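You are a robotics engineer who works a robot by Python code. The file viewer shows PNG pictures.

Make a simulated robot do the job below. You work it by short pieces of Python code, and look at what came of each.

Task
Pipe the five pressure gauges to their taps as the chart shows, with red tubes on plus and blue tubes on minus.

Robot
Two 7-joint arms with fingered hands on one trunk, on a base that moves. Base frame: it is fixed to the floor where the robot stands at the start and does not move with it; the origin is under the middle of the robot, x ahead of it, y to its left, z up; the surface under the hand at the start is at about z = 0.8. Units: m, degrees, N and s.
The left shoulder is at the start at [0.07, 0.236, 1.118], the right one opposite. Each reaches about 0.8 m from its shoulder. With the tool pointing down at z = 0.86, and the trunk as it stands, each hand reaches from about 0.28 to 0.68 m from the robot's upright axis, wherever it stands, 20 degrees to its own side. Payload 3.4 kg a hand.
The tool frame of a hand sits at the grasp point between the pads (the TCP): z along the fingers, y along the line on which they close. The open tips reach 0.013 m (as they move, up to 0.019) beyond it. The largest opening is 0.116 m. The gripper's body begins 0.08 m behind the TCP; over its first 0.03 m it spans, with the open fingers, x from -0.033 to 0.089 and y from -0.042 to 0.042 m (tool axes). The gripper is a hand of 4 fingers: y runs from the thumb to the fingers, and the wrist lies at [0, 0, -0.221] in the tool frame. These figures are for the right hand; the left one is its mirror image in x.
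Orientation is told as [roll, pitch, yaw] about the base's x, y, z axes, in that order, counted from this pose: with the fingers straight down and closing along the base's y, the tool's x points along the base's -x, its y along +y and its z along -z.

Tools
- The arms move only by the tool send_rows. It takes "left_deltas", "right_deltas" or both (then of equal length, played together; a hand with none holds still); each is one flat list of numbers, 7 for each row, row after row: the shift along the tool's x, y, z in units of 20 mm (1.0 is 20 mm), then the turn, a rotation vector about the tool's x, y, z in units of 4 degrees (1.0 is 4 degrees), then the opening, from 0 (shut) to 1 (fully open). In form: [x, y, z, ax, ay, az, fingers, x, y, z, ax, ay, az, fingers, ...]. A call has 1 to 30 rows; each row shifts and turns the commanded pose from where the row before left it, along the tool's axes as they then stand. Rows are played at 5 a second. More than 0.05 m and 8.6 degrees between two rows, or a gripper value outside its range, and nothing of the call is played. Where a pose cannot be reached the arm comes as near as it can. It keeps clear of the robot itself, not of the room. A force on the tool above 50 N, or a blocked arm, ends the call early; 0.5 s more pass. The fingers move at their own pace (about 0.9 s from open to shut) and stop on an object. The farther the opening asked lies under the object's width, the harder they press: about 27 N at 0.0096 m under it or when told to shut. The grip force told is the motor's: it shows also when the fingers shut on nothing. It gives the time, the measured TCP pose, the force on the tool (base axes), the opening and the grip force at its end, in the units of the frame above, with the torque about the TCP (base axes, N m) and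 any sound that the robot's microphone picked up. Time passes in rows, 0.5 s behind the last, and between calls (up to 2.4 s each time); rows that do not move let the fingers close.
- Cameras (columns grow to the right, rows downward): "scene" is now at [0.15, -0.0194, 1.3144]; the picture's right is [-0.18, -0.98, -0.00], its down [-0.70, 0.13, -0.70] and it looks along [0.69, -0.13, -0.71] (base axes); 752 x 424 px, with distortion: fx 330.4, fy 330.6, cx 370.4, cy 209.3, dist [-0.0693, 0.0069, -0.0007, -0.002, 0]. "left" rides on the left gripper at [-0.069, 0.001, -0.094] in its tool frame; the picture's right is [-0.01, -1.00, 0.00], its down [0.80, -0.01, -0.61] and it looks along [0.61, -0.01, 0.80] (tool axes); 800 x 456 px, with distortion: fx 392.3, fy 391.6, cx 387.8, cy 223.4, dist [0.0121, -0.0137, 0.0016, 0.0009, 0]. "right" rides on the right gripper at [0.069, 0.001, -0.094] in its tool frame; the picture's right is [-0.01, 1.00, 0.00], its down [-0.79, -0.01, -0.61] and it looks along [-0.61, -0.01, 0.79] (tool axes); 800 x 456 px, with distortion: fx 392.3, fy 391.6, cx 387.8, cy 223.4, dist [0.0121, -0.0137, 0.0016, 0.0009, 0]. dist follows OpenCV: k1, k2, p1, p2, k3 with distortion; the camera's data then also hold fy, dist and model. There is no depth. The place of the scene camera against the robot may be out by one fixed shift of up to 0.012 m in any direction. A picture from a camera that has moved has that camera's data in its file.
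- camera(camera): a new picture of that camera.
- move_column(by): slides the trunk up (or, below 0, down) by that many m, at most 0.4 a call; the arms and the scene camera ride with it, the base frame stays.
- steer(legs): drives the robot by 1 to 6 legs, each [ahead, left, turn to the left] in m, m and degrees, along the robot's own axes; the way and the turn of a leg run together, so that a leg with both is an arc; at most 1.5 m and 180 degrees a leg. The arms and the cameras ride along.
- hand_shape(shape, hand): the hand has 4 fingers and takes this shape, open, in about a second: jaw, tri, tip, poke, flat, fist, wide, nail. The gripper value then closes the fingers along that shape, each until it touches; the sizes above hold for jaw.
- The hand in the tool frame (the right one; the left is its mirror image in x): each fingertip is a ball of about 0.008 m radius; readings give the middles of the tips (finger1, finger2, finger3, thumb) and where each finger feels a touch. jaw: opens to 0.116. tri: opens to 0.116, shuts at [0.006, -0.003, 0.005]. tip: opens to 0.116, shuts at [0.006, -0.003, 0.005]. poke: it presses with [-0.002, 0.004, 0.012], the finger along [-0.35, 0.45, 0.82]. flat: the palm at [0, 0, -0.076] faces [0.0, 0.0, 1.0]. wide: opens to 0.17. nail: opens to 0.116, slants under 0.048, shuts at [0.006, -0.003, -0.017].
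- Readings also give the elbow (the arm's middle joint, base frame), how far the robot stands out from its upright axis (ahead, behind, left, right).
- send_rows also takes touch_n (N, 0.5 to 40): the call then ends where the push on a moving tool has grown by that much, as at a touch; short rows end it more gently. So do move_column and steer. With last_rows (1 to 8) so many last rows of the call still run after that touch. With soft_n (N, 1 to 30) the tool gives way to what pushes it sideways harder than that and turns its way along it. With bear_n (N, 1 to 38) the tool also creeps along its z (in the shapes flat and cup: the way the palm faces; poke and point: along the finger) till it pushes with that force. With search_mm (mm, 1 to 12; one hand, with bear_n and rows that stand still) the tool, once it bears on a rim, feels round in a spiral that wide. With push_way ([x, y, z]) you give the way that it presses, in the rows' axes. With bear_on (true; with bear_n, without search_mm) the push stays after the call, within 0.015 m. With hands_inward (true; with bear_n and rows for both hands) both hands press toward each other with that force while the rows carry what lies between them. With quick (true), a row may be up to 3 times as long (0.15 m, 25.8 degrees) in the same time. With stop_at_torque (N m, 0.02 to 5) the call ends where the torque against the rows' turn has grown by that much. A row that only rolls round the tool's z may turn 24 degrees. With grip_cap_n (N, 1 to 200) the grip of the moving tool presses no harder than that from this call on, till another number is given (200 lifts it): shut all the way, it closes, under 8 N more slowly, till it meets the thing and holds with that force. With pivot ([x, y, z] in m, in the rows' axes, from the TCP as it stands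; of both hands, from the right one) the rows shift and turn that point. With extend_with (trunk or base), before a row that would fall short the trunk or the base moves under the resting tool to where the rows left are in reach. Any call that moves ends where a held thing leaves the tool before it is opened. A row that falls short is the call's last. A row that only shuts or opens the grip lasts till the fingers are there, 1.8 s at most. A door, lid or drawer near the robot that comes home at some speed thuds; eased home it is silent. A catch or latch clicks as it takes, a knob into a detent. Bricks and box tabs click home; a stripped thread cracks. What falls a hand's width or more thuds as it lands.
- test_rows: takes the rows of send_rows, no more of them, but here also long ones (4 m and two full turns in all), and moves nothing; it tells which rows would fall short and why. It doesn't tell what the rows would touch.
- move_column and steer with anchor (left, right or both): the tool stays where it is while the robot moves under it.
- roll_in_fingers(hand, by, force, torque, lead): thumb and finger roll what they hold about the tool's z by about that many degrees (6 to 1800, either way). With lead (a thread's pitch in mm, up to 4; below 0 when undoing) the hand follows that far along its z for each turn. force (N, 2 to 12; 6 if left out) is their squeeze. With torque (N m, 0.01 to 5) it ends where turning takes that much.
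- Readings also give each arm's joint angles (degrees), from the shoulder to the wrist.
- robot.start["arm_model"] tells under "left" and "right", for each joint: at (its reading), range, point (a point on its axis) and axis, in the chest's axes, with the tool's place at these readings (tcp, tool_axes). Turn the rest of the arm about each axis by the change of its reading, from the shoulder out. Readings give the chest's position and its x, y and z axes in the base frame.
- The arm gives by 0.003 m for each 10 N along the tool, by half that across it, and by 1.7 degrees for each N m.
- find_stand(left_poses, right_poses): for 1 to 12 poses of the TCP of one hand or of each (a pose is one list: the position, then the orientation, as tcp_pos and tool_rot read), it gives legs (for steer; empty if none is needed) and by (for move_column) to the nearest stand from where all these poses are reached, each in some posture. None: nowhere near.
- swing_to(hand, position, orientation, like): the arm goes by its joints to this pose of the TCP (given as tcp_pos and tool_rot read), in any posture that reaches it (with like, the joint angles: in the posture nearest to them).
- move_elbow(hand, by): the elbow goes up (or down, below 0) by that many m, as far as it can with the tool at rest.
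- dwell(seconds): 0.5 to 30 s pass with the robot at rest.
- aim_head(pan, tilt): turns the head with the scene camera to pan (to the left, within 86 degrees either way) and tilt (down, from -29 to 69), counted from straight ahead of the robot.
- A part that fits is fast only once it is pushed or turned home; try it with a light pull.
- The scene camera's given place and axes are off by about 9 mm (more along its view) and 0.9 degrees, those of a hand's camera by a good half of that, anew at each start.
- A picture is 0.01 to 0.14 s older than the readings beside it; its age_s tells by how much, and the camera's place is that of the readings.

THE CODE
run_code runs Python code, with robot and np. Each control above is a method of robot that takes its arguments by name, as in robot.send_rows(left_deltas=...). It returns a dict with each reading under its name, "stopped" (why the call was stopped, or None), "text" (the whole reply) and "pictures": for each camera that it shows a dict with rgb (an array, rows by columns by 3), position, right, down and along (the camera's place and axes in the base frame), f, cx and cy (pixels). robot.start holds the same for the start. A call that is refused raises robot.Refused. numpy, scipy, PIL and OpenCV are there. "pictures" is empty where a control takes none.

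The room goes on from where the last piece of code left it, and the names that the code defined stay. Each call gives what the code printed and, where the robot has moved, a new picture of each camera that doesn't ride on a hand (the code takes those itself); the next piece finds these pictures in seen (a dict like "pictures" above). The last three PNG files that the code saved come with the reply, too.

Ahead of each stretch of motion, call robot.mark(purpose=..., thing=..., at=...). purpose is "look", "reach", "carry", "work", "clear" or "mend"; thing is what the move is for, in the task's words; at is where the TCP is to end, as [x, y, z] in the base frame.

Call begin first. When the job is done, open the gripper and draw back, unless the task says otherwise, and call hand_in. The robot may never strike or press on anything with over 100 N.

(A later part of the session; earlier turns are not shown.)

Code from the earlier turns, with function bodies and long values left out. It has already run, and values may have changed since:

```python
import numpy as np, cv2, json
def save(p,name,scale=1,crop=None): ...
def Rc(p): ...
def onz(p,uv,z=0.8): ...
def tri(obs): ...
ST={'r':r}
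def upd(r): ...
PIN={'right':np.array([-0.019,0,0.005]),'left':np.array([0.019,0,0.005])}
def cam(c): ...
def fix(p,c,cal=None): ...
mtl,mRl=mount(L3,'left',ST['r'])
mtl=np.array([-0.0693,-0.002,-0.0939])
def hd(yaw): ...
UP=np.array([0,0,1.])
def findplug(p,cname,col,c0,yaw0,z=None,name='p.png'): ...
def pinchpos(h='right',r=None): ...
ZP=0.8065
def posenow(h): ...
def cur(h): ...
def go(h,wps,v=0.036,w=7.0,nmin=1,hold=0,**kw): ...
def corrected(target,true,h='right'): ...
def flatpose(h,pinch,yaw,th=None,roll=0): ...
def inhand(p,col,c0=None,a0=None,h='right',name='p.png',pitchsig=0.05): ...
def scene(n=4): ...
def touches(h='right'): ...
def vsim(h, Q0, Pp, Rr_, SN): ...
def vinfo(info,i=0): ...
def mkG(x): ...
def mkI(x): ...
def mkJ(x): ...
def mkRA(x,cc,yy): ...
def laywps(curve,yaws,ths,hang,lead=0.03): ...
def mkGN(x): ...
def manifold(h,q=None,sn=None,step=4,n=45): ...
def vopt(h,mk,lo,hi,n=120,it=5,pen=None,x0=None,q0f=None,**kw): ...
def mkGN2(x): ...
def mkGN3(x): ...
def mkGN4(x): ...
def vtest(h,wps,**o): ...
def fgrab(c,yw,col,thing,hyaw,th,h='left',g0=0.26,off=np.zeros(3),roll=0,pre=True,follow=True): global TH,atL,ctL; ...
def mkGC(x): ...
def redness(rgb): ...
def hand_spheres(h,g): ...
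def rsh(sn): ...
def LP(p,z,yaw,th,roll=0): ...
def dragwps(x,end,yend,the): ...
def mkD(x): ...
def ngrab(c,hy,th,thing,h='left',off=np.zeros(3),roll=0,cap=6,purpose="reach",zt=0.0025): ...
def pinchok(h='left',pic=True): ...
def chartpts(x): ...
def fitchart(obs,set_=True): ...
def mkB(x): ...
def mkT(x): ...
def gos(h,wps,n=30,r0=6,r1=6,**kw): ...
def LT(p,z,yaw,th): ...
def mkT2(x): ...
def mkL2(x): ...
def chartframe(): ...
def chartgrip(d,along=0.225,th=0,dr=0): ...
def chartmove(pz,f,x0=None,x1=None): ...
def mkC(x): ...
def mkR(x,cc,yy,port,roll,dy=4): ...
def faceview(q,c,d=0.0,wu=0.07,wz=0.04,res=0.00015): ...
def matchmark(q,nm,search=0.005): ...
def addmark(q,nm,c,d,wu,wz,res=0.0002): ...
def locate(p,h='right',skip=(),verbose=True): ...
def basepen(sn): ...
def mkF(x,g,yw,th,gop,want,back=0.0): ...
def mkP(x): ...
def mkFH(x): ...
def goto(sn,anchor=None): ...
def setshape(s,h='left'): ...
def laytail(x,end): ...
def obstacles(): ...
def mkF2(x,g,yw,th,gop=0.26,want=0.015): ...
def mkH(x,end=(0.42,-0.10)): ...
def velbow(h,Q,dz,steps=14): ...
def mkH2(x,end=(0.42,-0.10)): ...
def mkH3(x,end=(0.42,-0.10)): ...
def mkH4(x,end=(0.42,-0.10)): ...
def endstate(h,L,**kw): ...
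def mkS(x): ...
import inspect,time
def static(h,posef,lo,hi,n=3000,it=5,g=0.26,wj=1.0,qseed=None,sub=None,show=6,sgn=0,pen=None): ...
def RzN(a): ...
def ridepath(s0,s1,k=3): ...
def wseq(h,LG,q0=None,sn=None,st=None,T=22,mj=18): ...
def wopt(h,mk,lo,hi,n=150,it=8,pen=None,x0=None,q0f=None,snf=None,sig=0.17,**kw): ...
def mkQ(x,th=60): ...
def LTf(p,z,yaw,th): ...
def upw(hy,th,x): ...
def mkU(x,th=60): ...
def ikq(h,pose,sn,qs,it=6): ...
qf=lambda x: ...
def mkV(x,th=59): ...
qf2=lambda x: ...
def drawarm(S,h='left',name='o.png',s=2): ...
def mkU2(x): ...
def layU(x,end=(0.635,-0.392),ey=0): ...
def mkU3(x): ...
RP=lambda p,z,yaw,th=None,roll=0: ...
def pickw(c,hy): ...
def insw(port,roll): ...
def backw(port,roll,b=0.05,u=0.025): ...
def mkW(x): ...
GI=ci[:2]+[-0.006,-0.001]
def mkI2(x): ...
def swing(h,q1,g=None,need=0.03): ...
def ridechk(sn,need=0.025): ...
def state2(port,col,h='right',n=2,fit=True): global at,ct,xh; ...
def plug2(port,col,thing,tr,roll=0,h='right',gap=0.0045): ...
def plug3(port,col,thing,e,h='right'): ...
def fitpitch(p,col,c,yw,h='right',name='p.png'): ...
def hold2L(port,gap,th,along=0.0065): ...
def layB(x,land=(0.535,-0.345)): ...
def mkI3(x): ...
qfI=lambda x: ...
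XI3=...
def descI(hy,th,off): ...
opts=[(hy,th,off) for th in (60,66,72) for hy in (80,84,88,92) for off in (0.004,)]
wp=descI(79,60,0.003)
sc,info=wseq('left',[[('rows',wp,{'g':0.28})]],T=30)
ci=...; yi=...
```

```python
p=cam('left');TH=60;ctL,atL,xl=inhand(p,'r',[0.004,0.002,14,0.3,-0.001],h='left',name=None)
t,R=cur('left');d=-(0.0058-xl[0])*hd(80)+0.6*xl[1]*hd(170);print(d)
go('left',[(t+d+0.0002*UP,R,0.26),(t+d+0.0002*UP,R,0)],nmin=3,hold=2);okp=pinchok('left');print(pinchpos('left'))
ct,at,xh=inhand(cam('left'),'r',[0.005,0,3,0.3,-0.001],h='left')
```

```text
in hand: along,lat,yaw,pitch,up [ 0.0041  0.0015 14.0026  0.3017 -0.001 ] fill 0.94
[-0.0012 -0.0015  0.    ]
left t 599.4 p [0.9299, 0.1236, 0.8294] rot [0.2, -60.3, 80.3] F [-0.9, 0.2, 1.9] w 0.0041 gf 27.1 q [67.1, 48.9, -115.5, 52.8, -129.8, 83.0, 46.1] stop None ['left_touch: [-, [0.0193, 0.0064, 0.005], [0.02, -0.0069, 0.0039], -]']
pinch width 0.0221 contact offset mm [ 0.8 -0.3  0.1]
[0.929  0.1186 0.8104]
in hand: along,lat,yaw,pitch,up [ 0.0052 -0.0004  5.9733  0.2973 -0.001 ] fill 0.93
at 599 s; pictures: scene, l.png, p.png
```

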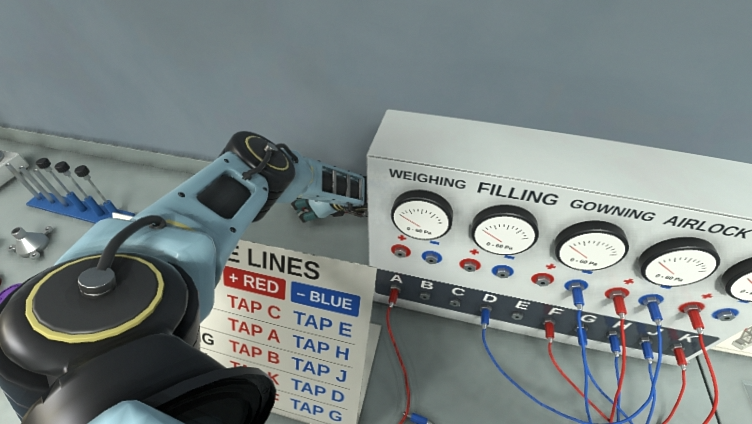

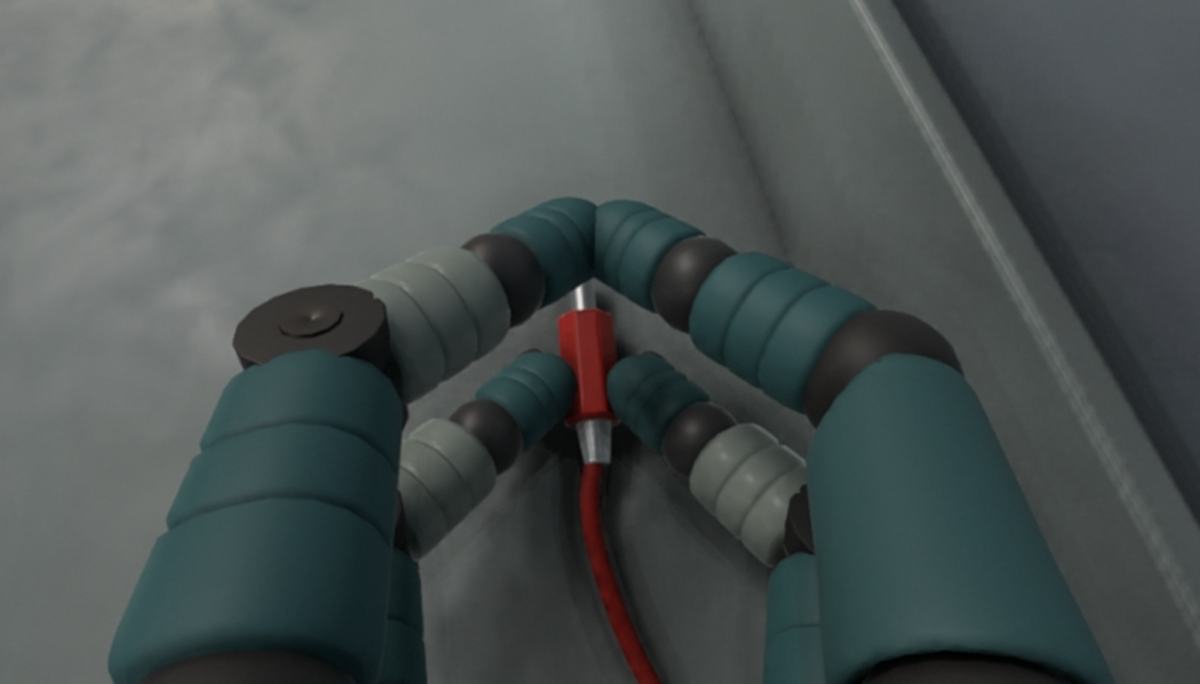

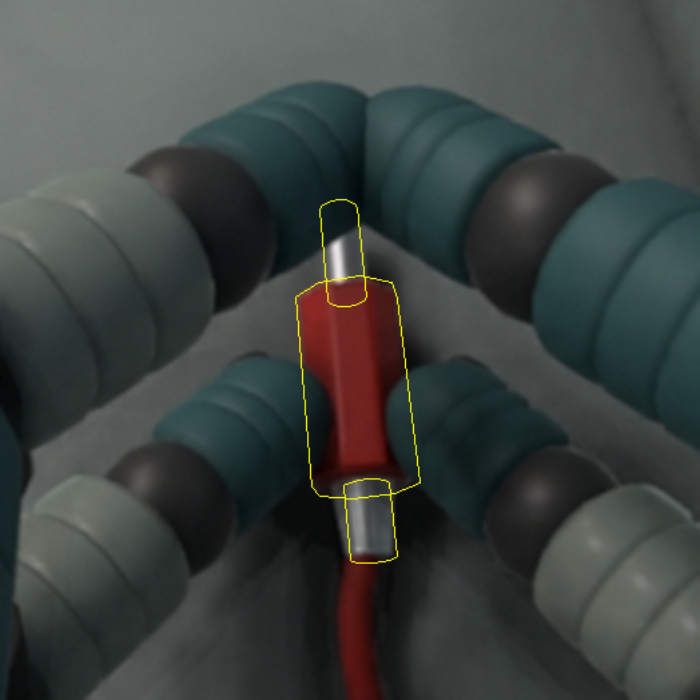

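```python
P0=pinchpos('left');robot.mark(purpose="carry",thing="red tube to tap B",at=list(hold2L('B',0.024,60)[0]))
go('left',[LP(P0[:2]+[-0.004,0.003],0.84,80,59)],v=0.012);pinchok('left',False)
ct,at,xh=inhand(cam('left'),'r',xh,h='left',name=None)
for i in range(2): upd(robot.dwell(seconds=0.5));pinchok('left',False)
ct,at,xh=inhand(cam('left'),'r',xh,h='left');print(ST['r']['left_fingertips'])
```

```text
left t 600.8 p [0.9287, 0.1286, 0.8581] rot [0.1, -58.8, 80.2] F [0.5, 0.1, -0.7] w 0.0 gf 0.2 q [72.3, 55.4, -115.2, 62.2, -131.1, 86.1, 45.1] stop None []
no touch 0.013000000000000001 [[-0.0196  0.0061  0.005 ]
 [ 0.0192  0.0063  0.0041]
 [ 0.0191 -0.0067  0.0035]
 [-0.0192 -0.0069  0.0047]]
in hand: along,lat,yaw,pitch,up [-0.0063  0.0081 48.4256  0.2991 -0.001 ] fill 0.81
no touch 0.0108 [[-0.0196  0.0061  0.005 ]
 [ 0.0185  0.0045  0.0042]
 [ 0.0184 -0.0063  0.0045]
 [-0.0188 -0.0039  0.0046]]
no touch 0.009 [[-0.0196  0.0061  0.005 ]
 [ 0.0188  0.0038  0.0045]
 [ 0.0192 -0.0052  0.0042]
 [-0.019  -0.0043  0.0035]]
in hand: along,lat,yaw,pitch,up [-0.0064  0.0076 47.3864  0.3016 -0.001 ] fill 0.73
[[-0.0196, 0.0061, 0.005], [0.0188, 0.0038, 0.0045], [0.0192, -0.0052, 0.0042], [-0.019, -0.0043, 0.0035]]
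at 602 s; pictures: scene, p.png
```

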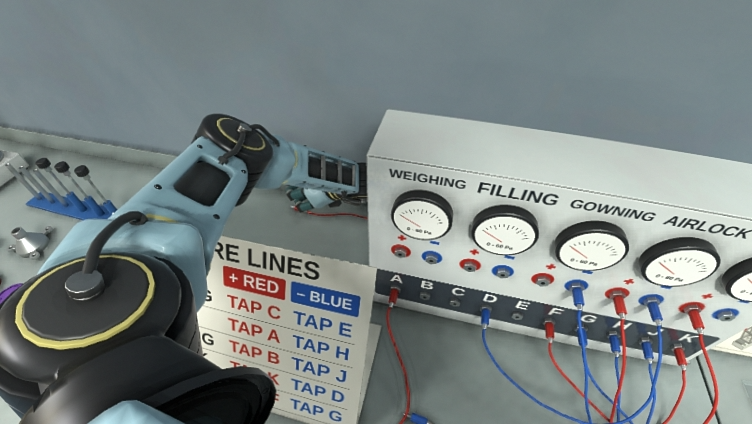

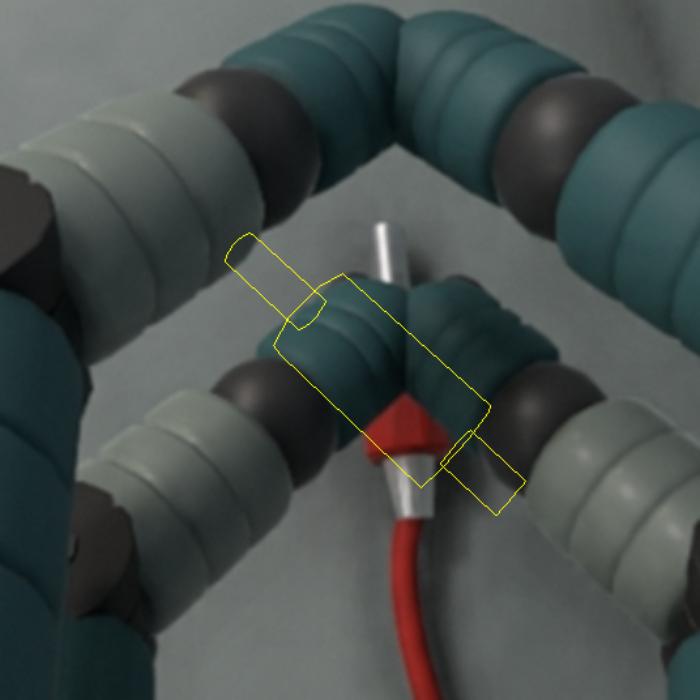

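```python
def seatdown(h,fmin=2.0):
    for k in range(3):
        tc=touches(h);F=ST['r'][h+'_contact_force'][2]
        if F>fmin and (tc[1] or tc[2]): return True
        t,R=cur(h);go(h,[(t-0.001*UP,R)],v=0.002,hold=1)
    tc=touches(h);return ST['r'][h+'_contact_force'][2]>fmin and bool(tc[1] or tc[2])
def grab2(c,yw,col,thing,h,hyaw,th,back=0.006,g0=0.26,off=np.zeros(3),purpose="reach"):
    """from about 1-3 cm above: touch down, keep the tips on the bench, shut"""
    global ct,at,xh,TH
    TH=th;g=np.array(c)-back*hd(yw)+off;g[2]=ZP+0.0015;tr=posenow(h);fp=lambda z:corrected(flatpose(h,g+z*UP,hyaw,th),tr,h)
    robot.mark(purpose=purpose,thing=thing,at=list(fp(0)[0]))
    r=go(h,[fp(0.002),fp(-0.005)],v=0.003,w=4,touch_n=3)
    if pinchpos(h)[2]>ZP+0.0045 or not seatdown(h): print('STOP: not down',pinchpos(h));save(cam(h),h[0]+'.png',1.5);return False
    z0=pinchpos(h)[2];t,R=cur(h);go(h,[(t,R,g0),(t,R,0)],nmin=2,hold=2);print('z',z0,pinchpos(h)[2])
    p=cam(h);ct,at,xh=inhand(p,col,[back,0,0,0.3,-0.0007],h=h);save(p,h[0]+'.png',1.5)
    return pinchok(h,False) and 0.002<xh[0]<0.0105
robot.mark(purpose="mend",thing="red tube behind the panel",at=list(LP(GI,ZP,81,61)[0]))
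go('left',[LP((0.925,0.119),0.835,81,60)+(0.27,),LP((0.925,0.119),0.82,81,61)+(0.27,)],v=0.008);p=cam('left');ci,yi=findplug(p,'left','r',ci,88);save(p,'l.png',1.5);print(pinchpos('left'))
```

```text
left t 603.0 p [0.9283, 0.1265, 0.8378] rot [-0.3, -61.0, 81.2] F [0.4, 1.3, -0.4] w 0.0314 gf 0.0 q [68.2, 50.3, -115.3, 55.1, -130.5, 84.8, 46.6] stop None []
plug [0.9257 0.126  0.8065] 86.8 fill 0.98
[0.9276 0.1217 0.8188]
at 603 s; pictures: scene, p.png, l.png
```

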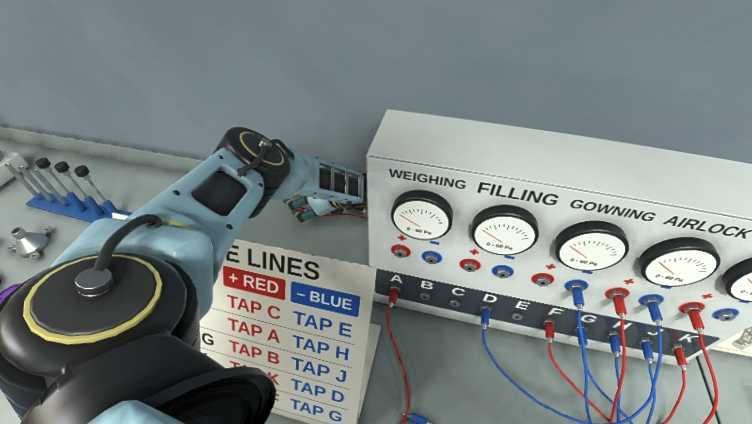

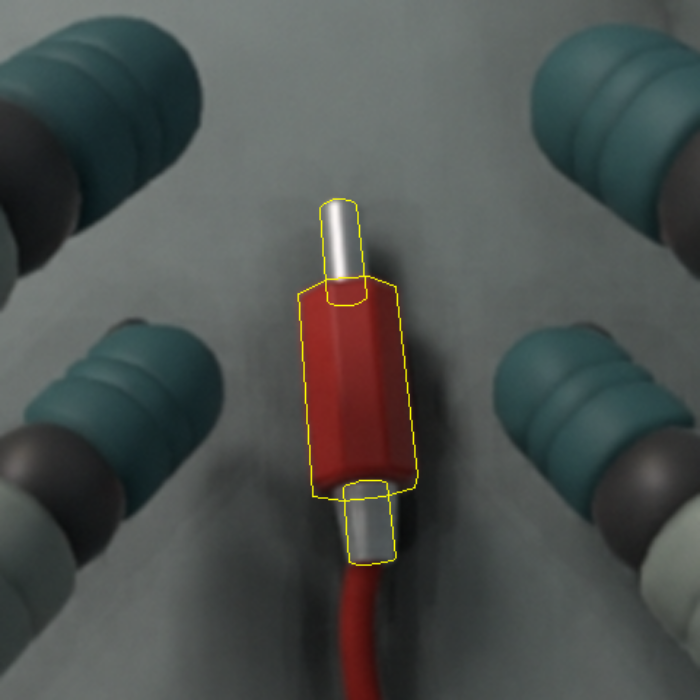

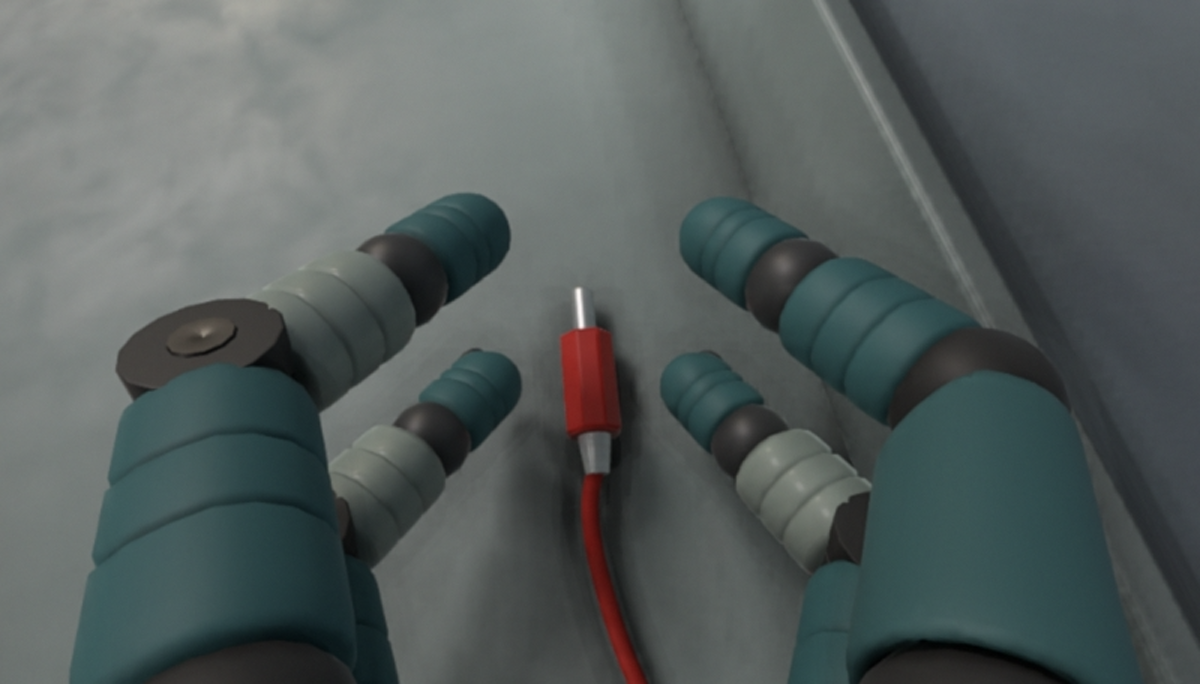

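```python
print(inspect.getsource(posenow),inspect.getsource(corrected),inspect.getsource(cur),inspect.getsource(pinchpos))
Rt=Rc(p)@mRl.T;tp=p['position']-Rt@mtl;pp_=tp+Rt@PIN['left'];tn,Rn=posenow('left');dd=(tn+Rn@PIN['left'])-pp_;print(pp_,dd)
ok=grab2(ci,yi,'r',"red tube behind the panel",'left',82,61,back=0.0055,g0=0.27,off=dd*[1,1,0]+[-0.001,0,0],purpose="mend");print(ok)
```

```text
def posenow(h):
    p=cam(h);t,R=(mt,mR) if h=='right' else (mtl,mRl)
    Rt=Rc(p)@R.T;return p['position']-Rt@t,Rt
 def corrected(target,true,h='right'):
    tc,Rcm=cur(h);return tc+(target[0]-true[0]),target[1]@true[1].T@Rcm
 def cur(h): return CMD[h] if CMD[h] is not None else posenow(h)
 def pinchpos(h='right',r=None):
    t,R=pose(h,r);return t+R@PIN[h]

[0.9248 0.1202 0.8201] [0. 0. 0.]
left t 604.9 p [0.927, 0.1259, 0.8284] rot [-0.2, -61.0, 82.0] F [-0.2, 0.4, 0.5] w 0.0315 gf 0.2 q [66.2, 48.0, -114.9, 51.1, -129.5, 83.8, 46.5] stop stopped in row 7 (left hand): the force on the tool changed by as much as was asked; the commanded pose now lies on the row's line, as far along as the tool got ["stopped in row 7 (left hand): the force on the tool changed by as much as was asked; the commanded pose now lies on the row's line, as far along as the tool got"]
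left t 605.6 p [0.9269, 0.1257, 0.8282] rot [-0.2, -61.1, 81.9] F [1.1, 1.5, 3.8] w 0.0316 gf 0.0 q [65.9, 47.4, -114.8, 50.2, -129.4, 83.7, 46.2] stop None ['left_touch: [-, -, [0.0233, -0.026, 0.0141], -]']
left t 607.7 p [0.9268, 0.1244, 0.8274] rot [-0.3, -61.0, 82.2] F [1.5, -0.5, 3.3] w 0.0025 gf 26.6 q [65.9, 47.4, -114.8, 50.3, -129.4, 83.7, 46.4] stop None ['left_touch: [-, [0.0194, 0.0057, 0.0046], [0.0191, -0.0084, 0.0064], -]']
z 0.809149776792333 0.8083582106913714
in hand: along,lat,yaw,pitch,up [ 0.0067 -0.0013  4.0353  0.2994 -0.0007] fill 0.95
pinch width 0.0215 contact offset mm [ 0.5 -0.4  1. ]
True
at 608 s; pictures: scene, p.png, l.png
```

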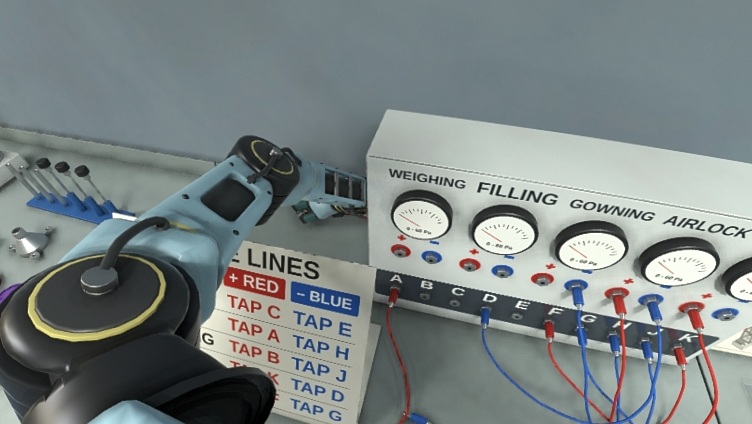

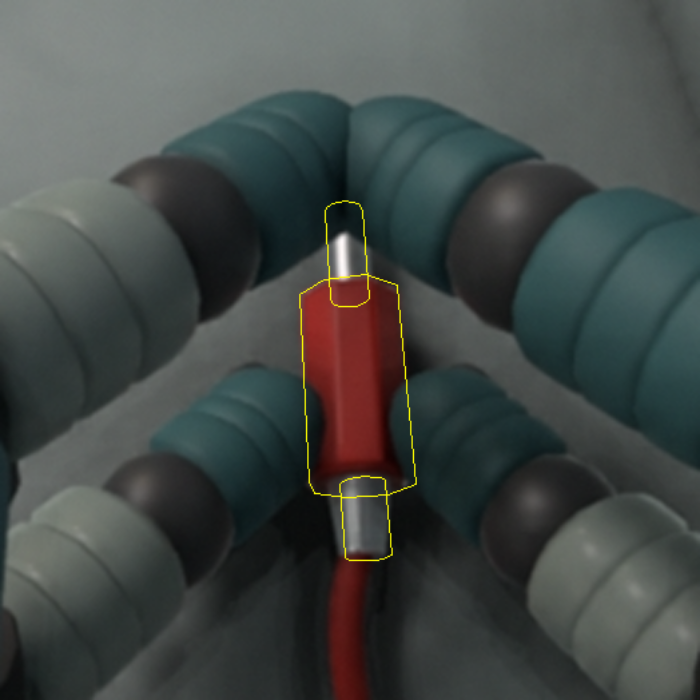

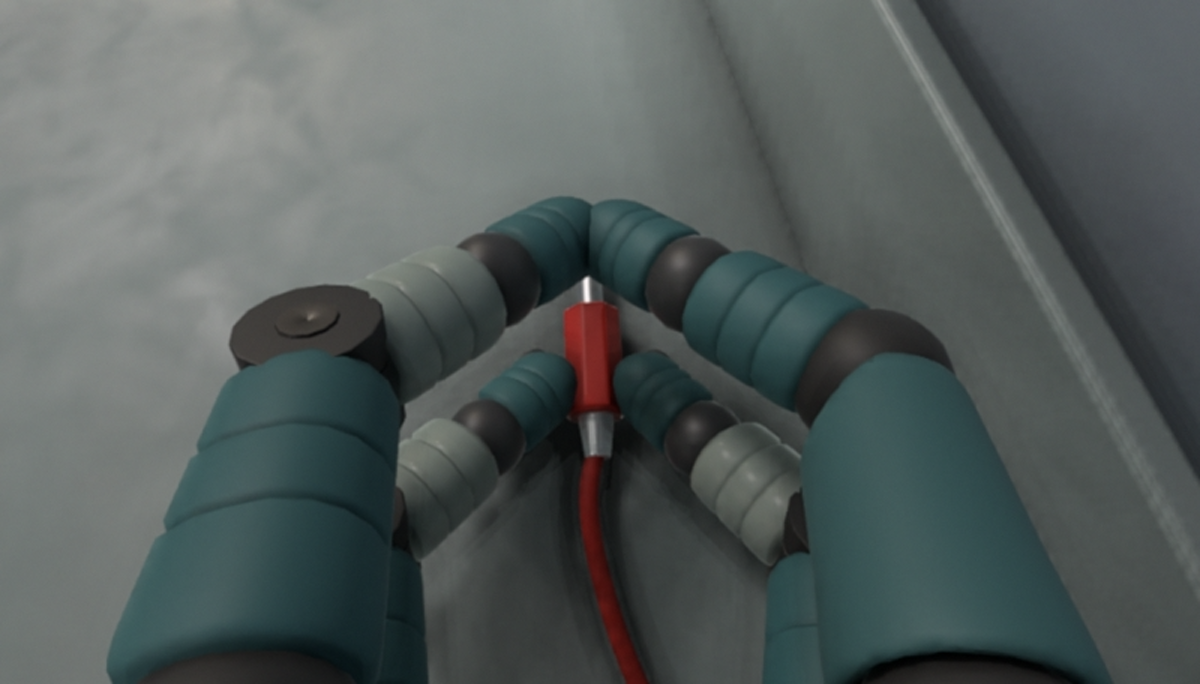

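```python
P0=pinchpos('left');robot.mark(purpose="carry",thing="red tube to tap B",at=list(hold2L('B',0.024,60)[0]))
go('left',[LP(P0[:2]+[-0.004,0.003],0.84,81,60)],v=0.012);okp=pinchok('left',False)
if okp:
    ct,at,xh=inhand(cam('left'),'r',xh,h='left');print(ST['r']['left_fingertips'])
```

```text
left t 609.0 p [0.9255, 0.1277, 0.8594] rot [0.5, -60.2, 80.7] F [0.5, 0.0, 0.3] w 0.0024 gf 26.7 q [71.6, 54.7, -114.9, 61.6, -131.4, 87.7, 45.8] stop None ['left_touch: [-, [0.0181, 0.0051, 0.0047], [0.019, -0.0067, 0.0039], -]']
pinch width 0.0215 contact offset mm [-0.2  0.1 -0.1]
in hand: along,lat,yaw,pitch,up [ 0.0065 -0.001   3.0944  0.2998 -0.0007] fill 0.94
[[-0.0184, 0.0044, 0.0042], [0.0191, 0.0098, 0.0043], [0.0184, -0.0117, 0.0046], [-0.019, -0.0036, 0.0026]]
at 609 s; pictures: scene, p.png
```

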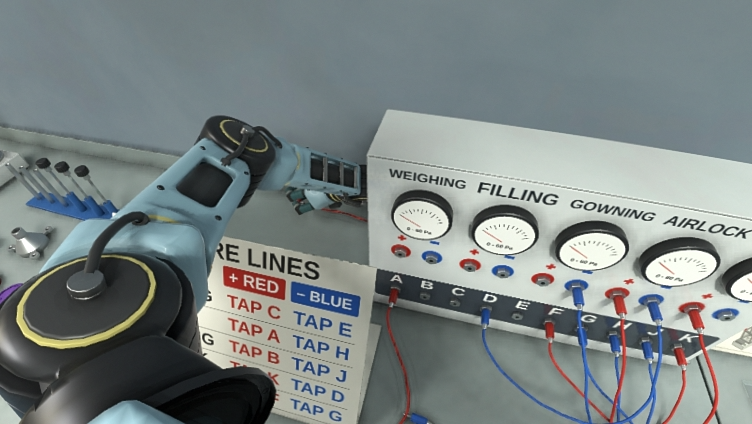

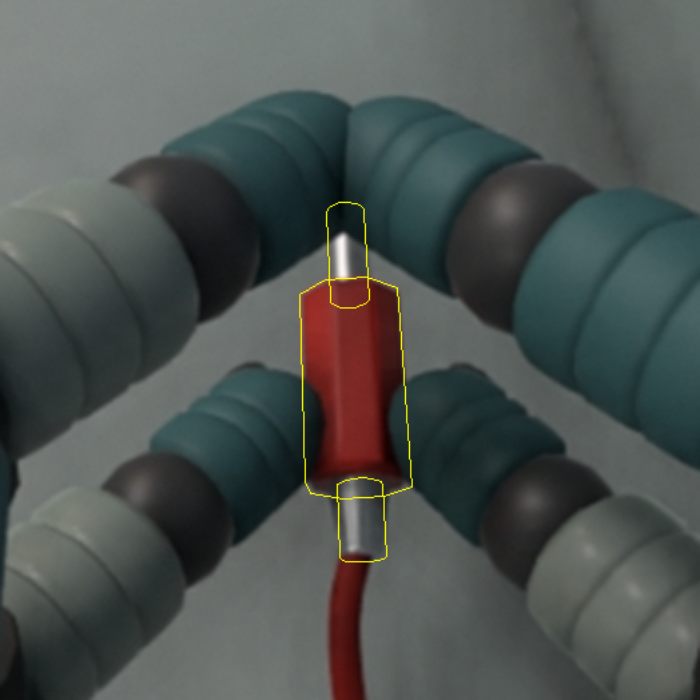

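```python
def mkI4(x):
    return [('rows',[LP((x[0],x[1]),1.03,x[2],x[3]),LTf((0.875,0.09),1.2,x[4],x[5]),LTf((0.87,0.04),1.24,x[6],x[7]),LTf((0.865,0.03),1.33,x[8],x[9])],{'g':0.08,'want':0.013}),
      ('anch',x[10:14],{'g':0.08}),
      ('rows',[LTf((0.74,0.0),1.35,x[16],x[17]),LTf((0.69,-0.10),1.37,x[18],x[19]),LTf((0.67,-0.22),1.365,(x[18]+x[20])/2,(x[19]+x[21])/2),LTf((0.56,-0.335),1.30,x[20],x[21])]),
      ('rows',layB(x[20:28]),{'g':0.08,'want':0.012}),
      ('rows',[hold2L('B',-0.006,61),hold2L('B',-0.006,73),hold2L('B',-0.0133,73)],{'g':0.17,'want':0.008,'skip':('panel',)})]
lo4=[.88,.12,40,45,15,45,10,45,0,45, .0,-.35,1.12,-40, 0,0, -25,48,-25,48,-45,48,-45,48,-40,48,-25,48];hi4=[.93,.22,85,65,80,65,75,65,70,65, .2,-.08,1.38,0, 1,1, 40,62,20,62,15,62,15,65,15,70,15,70]
x0=np.r_[.92,.16,62,50,50,50,42,52,35,52,XI3[10:12],1.17,XI3[13],0,0,10,54,XI3[18:28]]
pen4=lambda x:.04*(abs(x[2]-x[4])+abs(x[4]-x[6])+abs(x[6]-x[8])+abs(x[8]-x[16])+abs(x[16]-x[18])+abs(x[18]-x[20])+abs(x[20]-x[22])+abs(x[22]-x[24])+abs(x[24]-x[26])+abs(x[26]))
t0=time.time();XI4=wopt('left',mkI4,lo4,hi4,n=150,it=14,x0=x0,pen=pen4,sig=0.15,mj=20);print(time.time()-t0)
```

```text
score -20.0 x [0.922, 0.182, 66.819, 54.151, 37.356, 50.371, 25.492, 52.002, 4.906, 59.215, 0.17, -0.156, 1.177, -11.079, 0.955, 0.494, 4.154, 53.459, -5.397, 59.848, -36.277, 48.136, -33.566, 48.265, -18.7, 51.413, -15.708, 61.154]
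  marg 19 err 0.0000 spd 10 len 15 [123, 87, -80, 102, -120, 87, -53] {'panel': 0.031, 'wall': 0.015, 'upstand': 0.026}
  marg 27 err 0.0000 spd 0 len 8 [118, 26, -83, 40, -116, 69, -61] {'wall': 0.021}
  marg 20 err 0.0000 spd 18 len 16 [123, -2, -73, 69, -100, 83, -38] {}
  marg 17 err 0.0000 spd 10 len 15 [97, 0, -128, 102, -142, 86, 44] {'chart': 0.021, 'self': 0.016}
  marg 11 err 0.0000 spd 7 len 2 [94, -4, -135, 95, -152, 91, 49] {'chart': 0.029}
73.15533256530762
at 609 s; pictures: none, as the robot has not moved
```

```python
wp=[LP((0.918,0.18),1.03,66,53),LTf((0.865,0.11),1.2,40,50)]
if vtest('left',wp,g=0.08,need=0.012):
    r=gos('left',wp,n=20,r0=3,r1=5);pinchok('left');S=scene(3);save(S,'s.png',2);print(inhand(cam('left'),'r',xh,h='left',name=None)[2])
```

```text
marg 20 err 0.0000 spd 9 len 10 [113, 97, -87, 102, -134, 94, -29] {'wall': 0.022}
12 ['every row is in reach']
left t 613.7 p [0.9371, 0.166, 1.2186] rot [0.4, -50.2, 39.8] F [-0.8, -0.1, 0.3] w 0.0024 gf 27.5 q [105.9, 96.7, -80.4, 101.8, -134.3, 94.8, -29.4] stop None ['left_touch: [-, [0.0183, 0.0054, 0.0042], [0.0193, -0.0072, 0.004], -]']
pinch width 0.0215 contact offset mm [ 0.1  0.1 -0.1]
in hand: along,lat,yaw,pitch,up [ 0.0065 -0.001   3.0892  0.2992 -0.0007] fill 0.94
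[ 0.0065 -0.001   3.0892  0.2992 -0.0007]
at 614 s; pictures: scene, l.png, s.png
```

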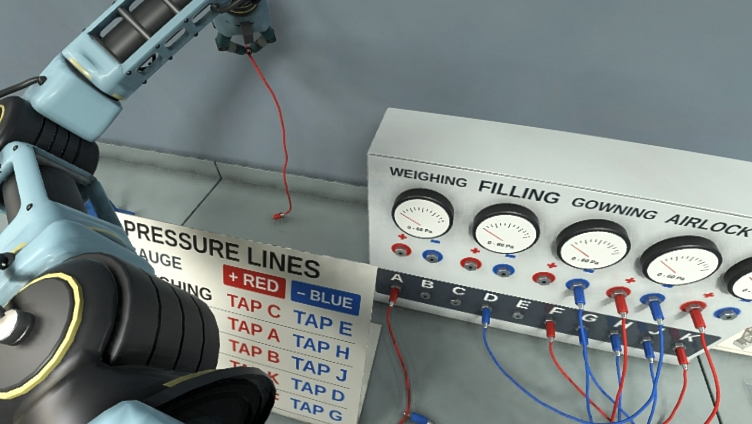

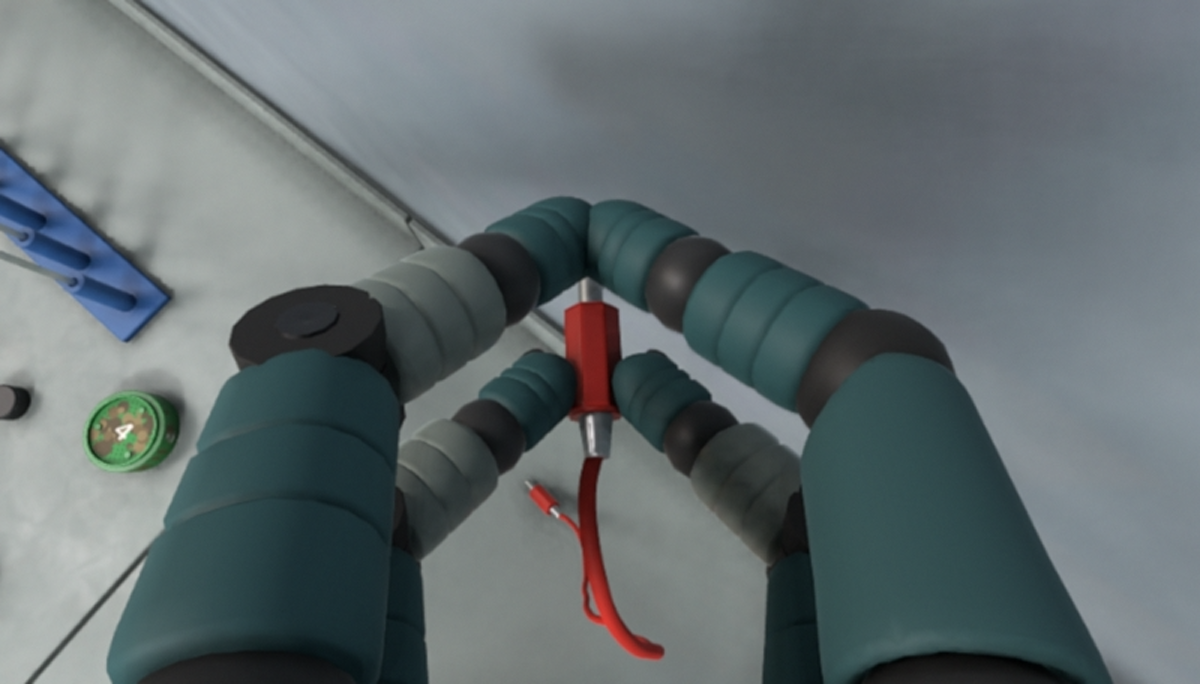

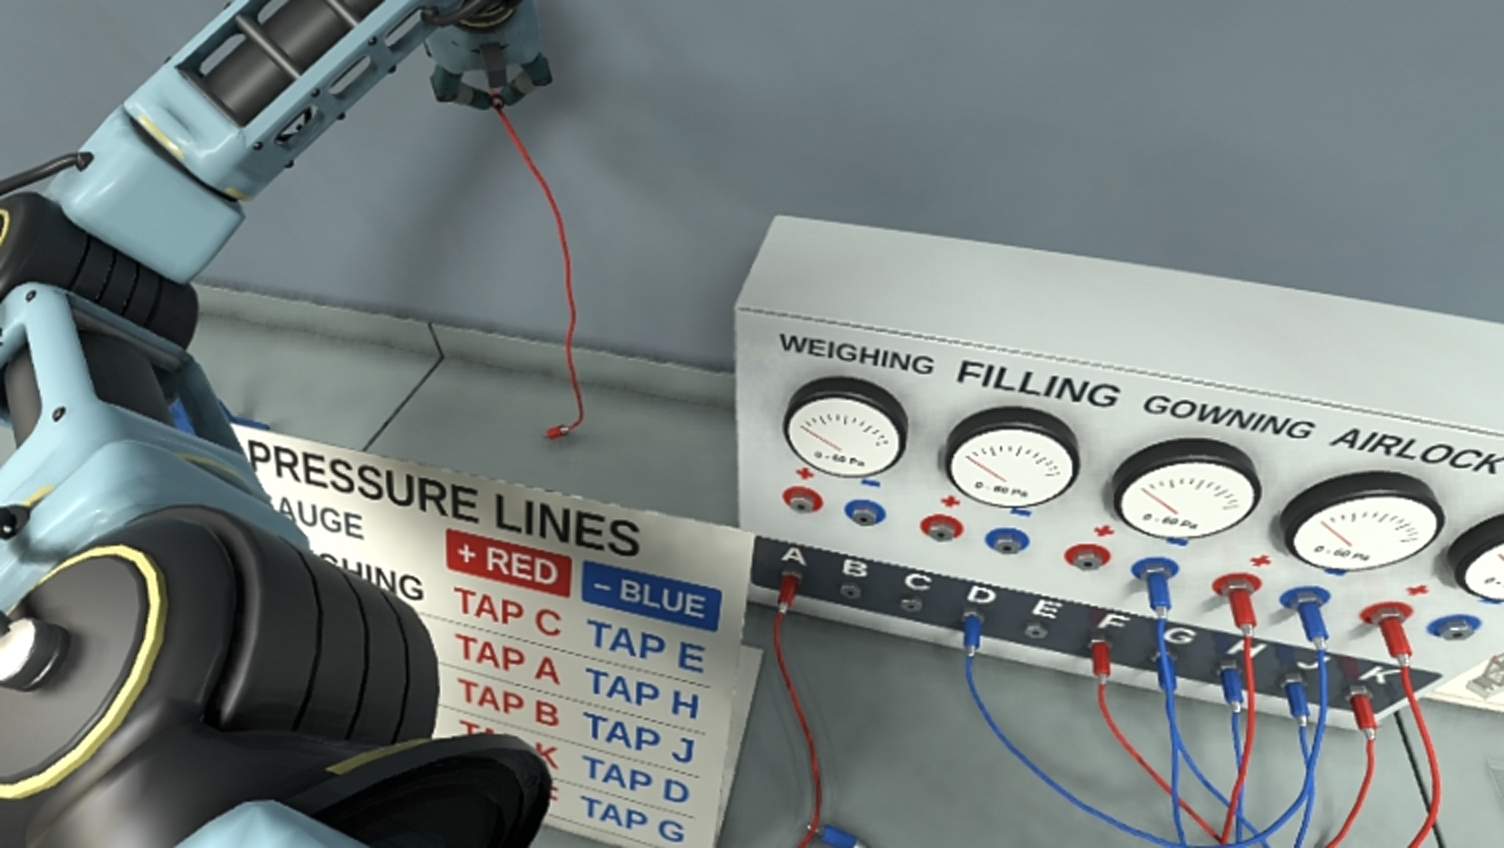

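```python
S=scene(2);p=cam('left');print(tri([(fix(S,'scene'),np.array([277.5,216.5])),(fix(p,'left'),np.array([361,332.]))]),pinchpos('left'))
def mkI5(x):
    return [('rows',[LTf((0.865,0.15),1.25,32,51),LTf((0.85,0.145),1.31,x[0],x[1]),LTf((0.76,0.08),1.35,x[2],x[3])],{'g':0.08,'want':0.013}),
      ('anch',x[4:8],{'g':0.08}),('elbow',x[8]),
      ('rows',[LTf((0.705,-0.01),1.365,x[9],x[10]),LTf((0.69,-0.10),1.37,x[9],x[10]),LTf((0.67,-0.22),1.365,(x[9]+x[11])/2,(x[10]+x[12])/2),LTf((0.56,-0.335),1.30,x[11],x[12])]),
      ('rows',layB(x[11:19]),{'g':0.08,'want':0.012}),
      ('rows',[hold2L('B',-0.006,61),hold2L('B',-0.006,73),hold2L('B',-0.0133,73)],{'g':0.17,'want':0.008,'skip':('panel',)})]
lo5=[0,48,-25,48, .0,-.35,1.12,-40, -.1, -30,48, -45,48,-45,48,-40,48,-25,48];hi5=[40,62,30,62, .2,-.08,1.38,5, .03, 20,62, 15,62,15,65,15,70,15,70]
x0=[22,52,0,54,.13,-.17,1.17,-15,0,-10,56,-25,52,-25,50,-18,51,-10,58]
pen5=lambda x:.04*(abs(32-x[0])+abs(x[0]-x[2])+abs(x[2]-x[9])+abs(x[9]-x[11])+abs(x[11]-x[13])+abs(x[13]-x[15])+abs(x[15]-x[17])+abs(x[17]))
t0=time.time();XI5=wopt('left',mkI5,lo5,hi5,n=150,it=14,x0=x0,pen=pen5,sig=0.17,mj=22);print(time.time()-t0)
```

```text
(array([0.8747, 0.1644, 0.8106]), [0.0025, 0.0025]) [0.9307 0.1607 1.2008]
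score -14.0 x [21.514, 58.828, -20.643, 61.744, 0.117, -0.094, 1.129, -22.286, 0.007, -30.0, 59.512, -42.012, 56.233, -44.145, 52.703, -40.0, 48.516, -25.0, 56.073]
  marg 21 err 0.0000 spd 12 len 9 [124, 104, -64, 110, -90, 87, -78] {'wall': 0.02}
  marg 27 err 0.0000 spd 0 len 11 [124, 50, -73, 63, -104, 78, -77] {}
  marg 36 err 0.0000 spd 0 len 0 [128, 51, -80, 63, -100, 76, -77] {}
  marg 23 err 0.0000 spd 6 len 14 [127, 0, -81, 57, -99, 73, -46] {}
  marg 21 err 0.0000 spd 8 len 15 [101, 9, -124, 98, -137, 86, 36] {'chart': 0.021}
  marg 15 err 0.0000 spd 7 len 2 [98, 4, -131, 91, -148, 89, 42] {'chart': 0.028, 'gus': 0.033}
60.77551770210266
at 614 s; pictures: none, as the robot has not moved
```

```python
XI5[7]=-22;XI5[6]=1.135;XI5[5]=-0.10;XI5[8]=0;L=mkI5(XI5);L=L[:2]+L[3:];sc,info=wseq('left',[L]);vinfo(info)
sc,info=wseq('right',[[('to',XI5[4:8])]]);vinfo(info)
if vtest('left',L[0][1],g=0.08,need=0.012):
    r=gos('left',L[0][1],n=26,r0=4,r1=7)
    if pinchok('left',False):
        goto(XI5[4:8],anchor='left');print(ST['r']['left_joint angles'],pinchpos('left'));pinchok('left');upd(robot.aim_head(pan=18,tilt=45))
S=scene(2);save(S,'s.png',2)
```

```text
marg 21 err 0.0000 spd 12 len 9 [124, 104, -64, 110, -90, 87, -78] {'wall': 0.02}
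  marg 27 err 0.0000 spd 0 len 10 [123, 52, -73, 64, -104, 78, -77] {}
  marg 25 err 0.0000 spd 6 len 14 [123, 2, -76, 60, -104, 76, -46] {}
  marg 17 err 0.0000 spd 8 len 15 [95, 13, -118, 98, -144, 90, 33] {'chart': 0.021}
  marg 8 err 0.0000 spd 7 len 2 [92, 9, -125, 92, -155, 92, 37] {'chart': 0.024, 'gus': 0.023}
  marg 10 err 0.0000 spd 0 len 10 [31, 131, -81, 133, -114, -34, -73] {}
  marg 24 err 0.0000 spd 10 len 9 [124, 104, -64, 110, -90, 87, -78] {'wall': 0.02}
11 ['every row is in reach']
left t 619.9 p [0.8443, 0.0479, 1.3681] rot [0.9, -61.5, -21.1] F [0.3, 0.3, -0.6] w 0.0024 gf 26.9 q [122.8, 104.2, -62.8, 110.5, -90.8, 88.1, -78.6] stop None ['left_touch: [-, [0.0189, 0.0047, 0.0039], [0.0195, -0.0072, 0.004], -]']
pinch width 0.0215 contact offset mm [ 0.5 -0.3 -0.2]
steer None 5.0 []
column None 7.300000000000068
stance [  0.117  -0.103   1.139 -22.4  ]
[121.6, 52.2, -69.9, 65.5, -106.3, 79.3, -77.4] [0.8401 0.0462 1.35  ]
pinch width 0.0215 contact offset mm [-0.2  1.  -0.5]
at 629 s; pictures: scene, l.png, s.png
```

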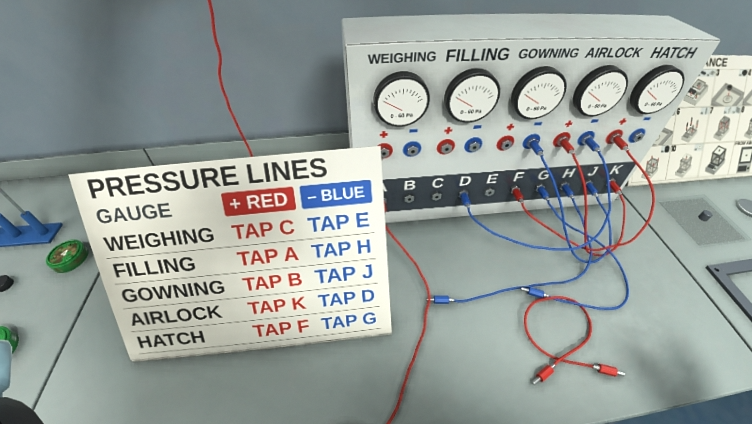

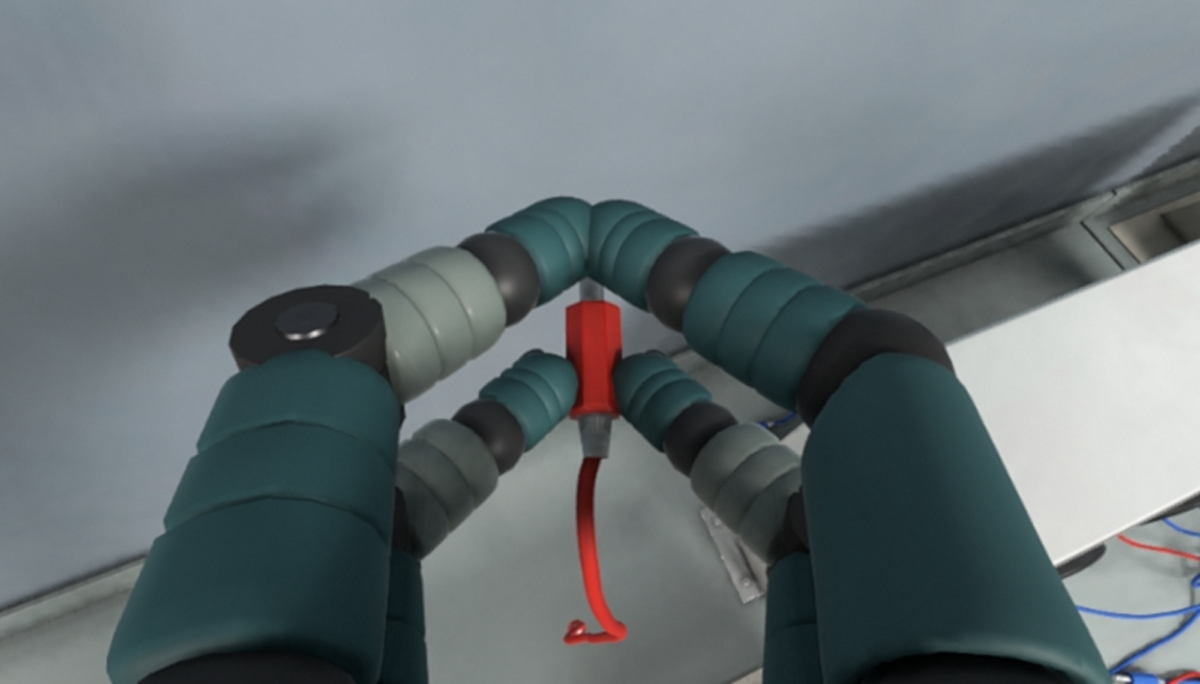

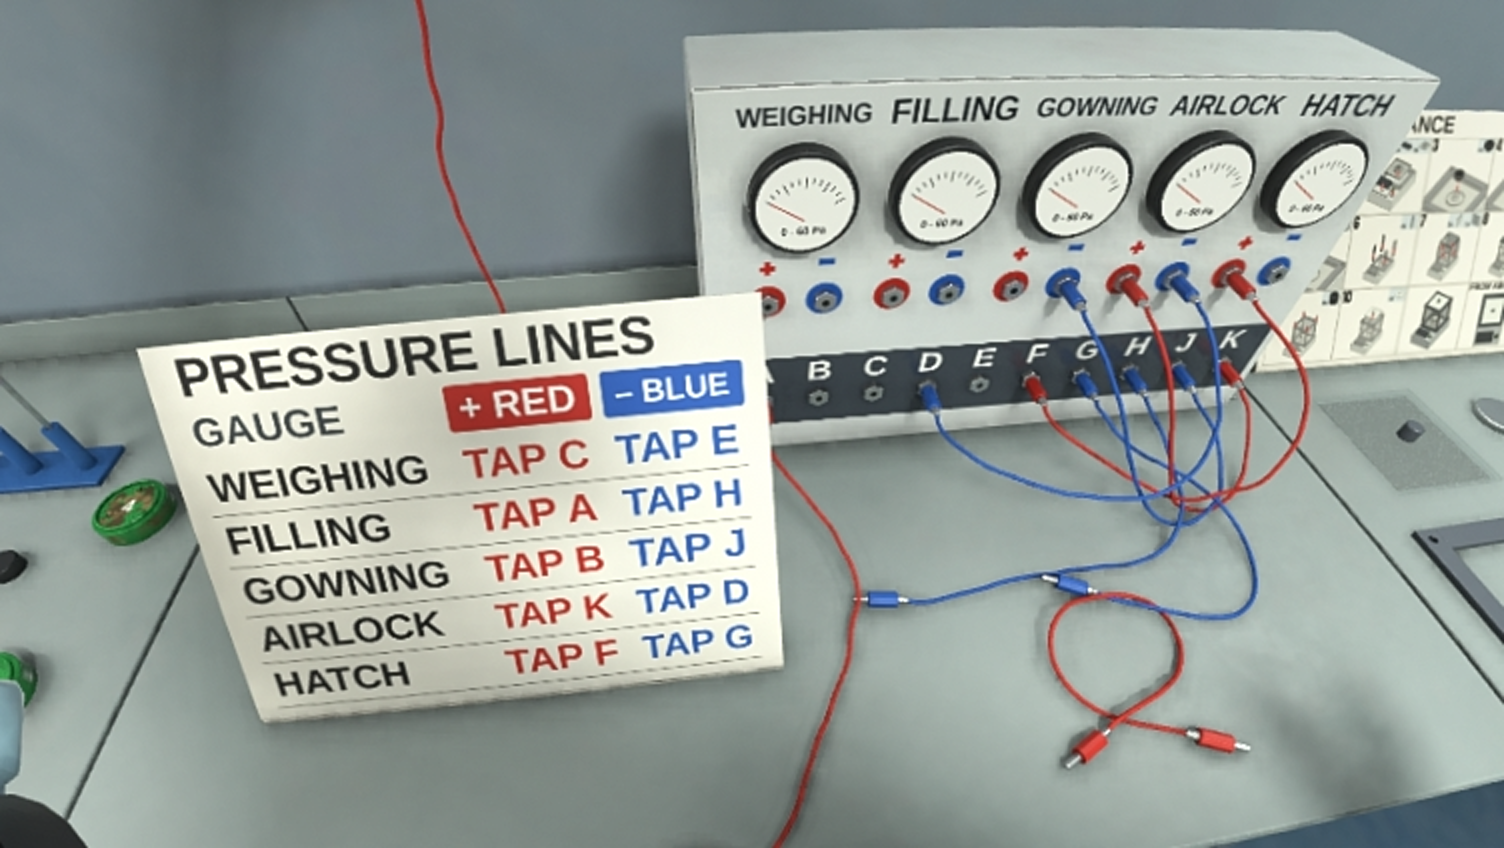

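```python
p=cam('left');q=fix(p,'left');print(pinchpos('left'),onz(q,np.array([383,420.]),0.925),LTf((0,0),1.35,-21,61)[0])
def mkI6(x):
    return [('elbow',x[0]),('rows',[LTf((0.705,-0.01),1.365,x[1],x[2]),LTf((0.69,-0.10),1.37,x[1],x[2]),LTf((0.67,-0.22),1.365,(x[1]+x[3])/2,(x[2]+x[4])/2),LTf((0.56,-0.335),1.30,x[3],x[4])]),
      ('rows',layB(x[3:11]),{'g':0.08,'want':0.012}),
      ('rows',[hold2L('B',-0.006,61),hold2L('B',-0.006,73),hold2L('B',-0.0133,73)],{'g':0.17,'want':0.008,'skip':('panel',)})]
pen6=lambda x:.04*(abs(-21-x[1])+abs(x[1]-x[3])+abs(x[3]-x[5])+abs(x[5]-x[7])+abs(x[7]-x[9])+abs(x[9]))
for dz in (0.0,0.03):
    XI6=wopt('left',mkI6,[-1e-4,-45,48,-60,48,-60,48,-50,48,-35,48],[dz+1e-4,20,66,15,66,15,70,15,70,15,70],n=120,it=8,x0=np.r_[0,XI5[9:19]],pen=pen6,mj=22)
print([(m[0].round().astype(int).tolist(),m[1].round(3).tolist()) for m in manifold('left',step=6,n=6)])
```

```text
[0.8403 0.0463 1.3495] [0.7822 0.075  0.925 ] [ 0.082  -0.0315  1.369 ]
score -15.9 x [0.0, -45.0, 66.0, -53.899, 51.002, -32.965, 48.472, -19.93, 48.0, -15.78, 53.24]
  marg 35 err 0.0000 spd 0 len 0 [121, 52, -70, 65, -106, 79, -77] {}
  marg 24 err 0.0000 spd 7 len 14 [121, 1, -72, 54, -96, 76, -61] {}
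  marg 19 err 0.0000 spd 12 len 15 [98, 11, -123, 99, -141, 88, 36] {'chart': 0.021}
  marg 12 err 0.0000 spd 7 len 2 [95, 7, -129, 92, -151, 91, 41] {'chart': 0.026, 'gus': 0.029}
score -10.4 x [0.011, -27.197, 57.898, -28.507, 57.085, -27.39, 50.898, -26.448, 53.532, -25.946, 53.274]
  marg 36 err 0.0000 spd 0 len 0 [128, 53, -81, 65, -100, 75, -76] {}
  marg 24 err 0.0000 spd 6 len 13 [129, 1, -86, 61, -104, 80, -33] {}
  marg 21 err 0.0000 spd 10 len 15 [100, 10, -125, 99, -139, 86, 38] {'chart': 0.021}
  marg 14 err 0.0000 spd 7 len 2 [97, 6, -132, 92, -149, 90, 43] {'chart': 0.028, 'gus': 0.034}
[([138, 53, -97, 66, -92, 70, -76], [0.465, 0.23, 1.274]), ([135, 54, -93, 66, -94, 72, -76], [0.469, 0.228, 1.269]), ([132, 54, -88, 66, -97, 73, -76], [0.473, 0.227, 1.265]), ([130, 53, -83, 66, -99, 75, -76], [0.477, 0.225, 1.26]), ([127, 53, -79, 66, -101, 76, -77], [0.481, 0.222, 1.255]), ([124, 53, -74, 66, -104, 78, -77], [0.485, 0.219, 1.251]), ([122, 52, -70, 66, -106, 79, -77], [0.489, 0.216, 1.246]), ([119, 52, -65, 66, -109, 81, -78], [0.493, 0.213, 1.242]), ([116, 51, -61, 66, -111, 82, -78], [0.497, 0.209, 1.237]), ([114, 50, -56, 66, -114, 84, -79], [0.501, 0.205, 1.233]), ([112, 49, -52, 66, -117, 85, -80], [0.505, 0.2, 1.229]), ([110, 48, -48, 66, -119, 87, -80], [0.509, 0.195, 1.225]), ([108, 46, -43, 66, -122, 88, -81], [0.513, 0.189, 1.221])]
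at 629 s; pictures: none, as the robot has not moved
```

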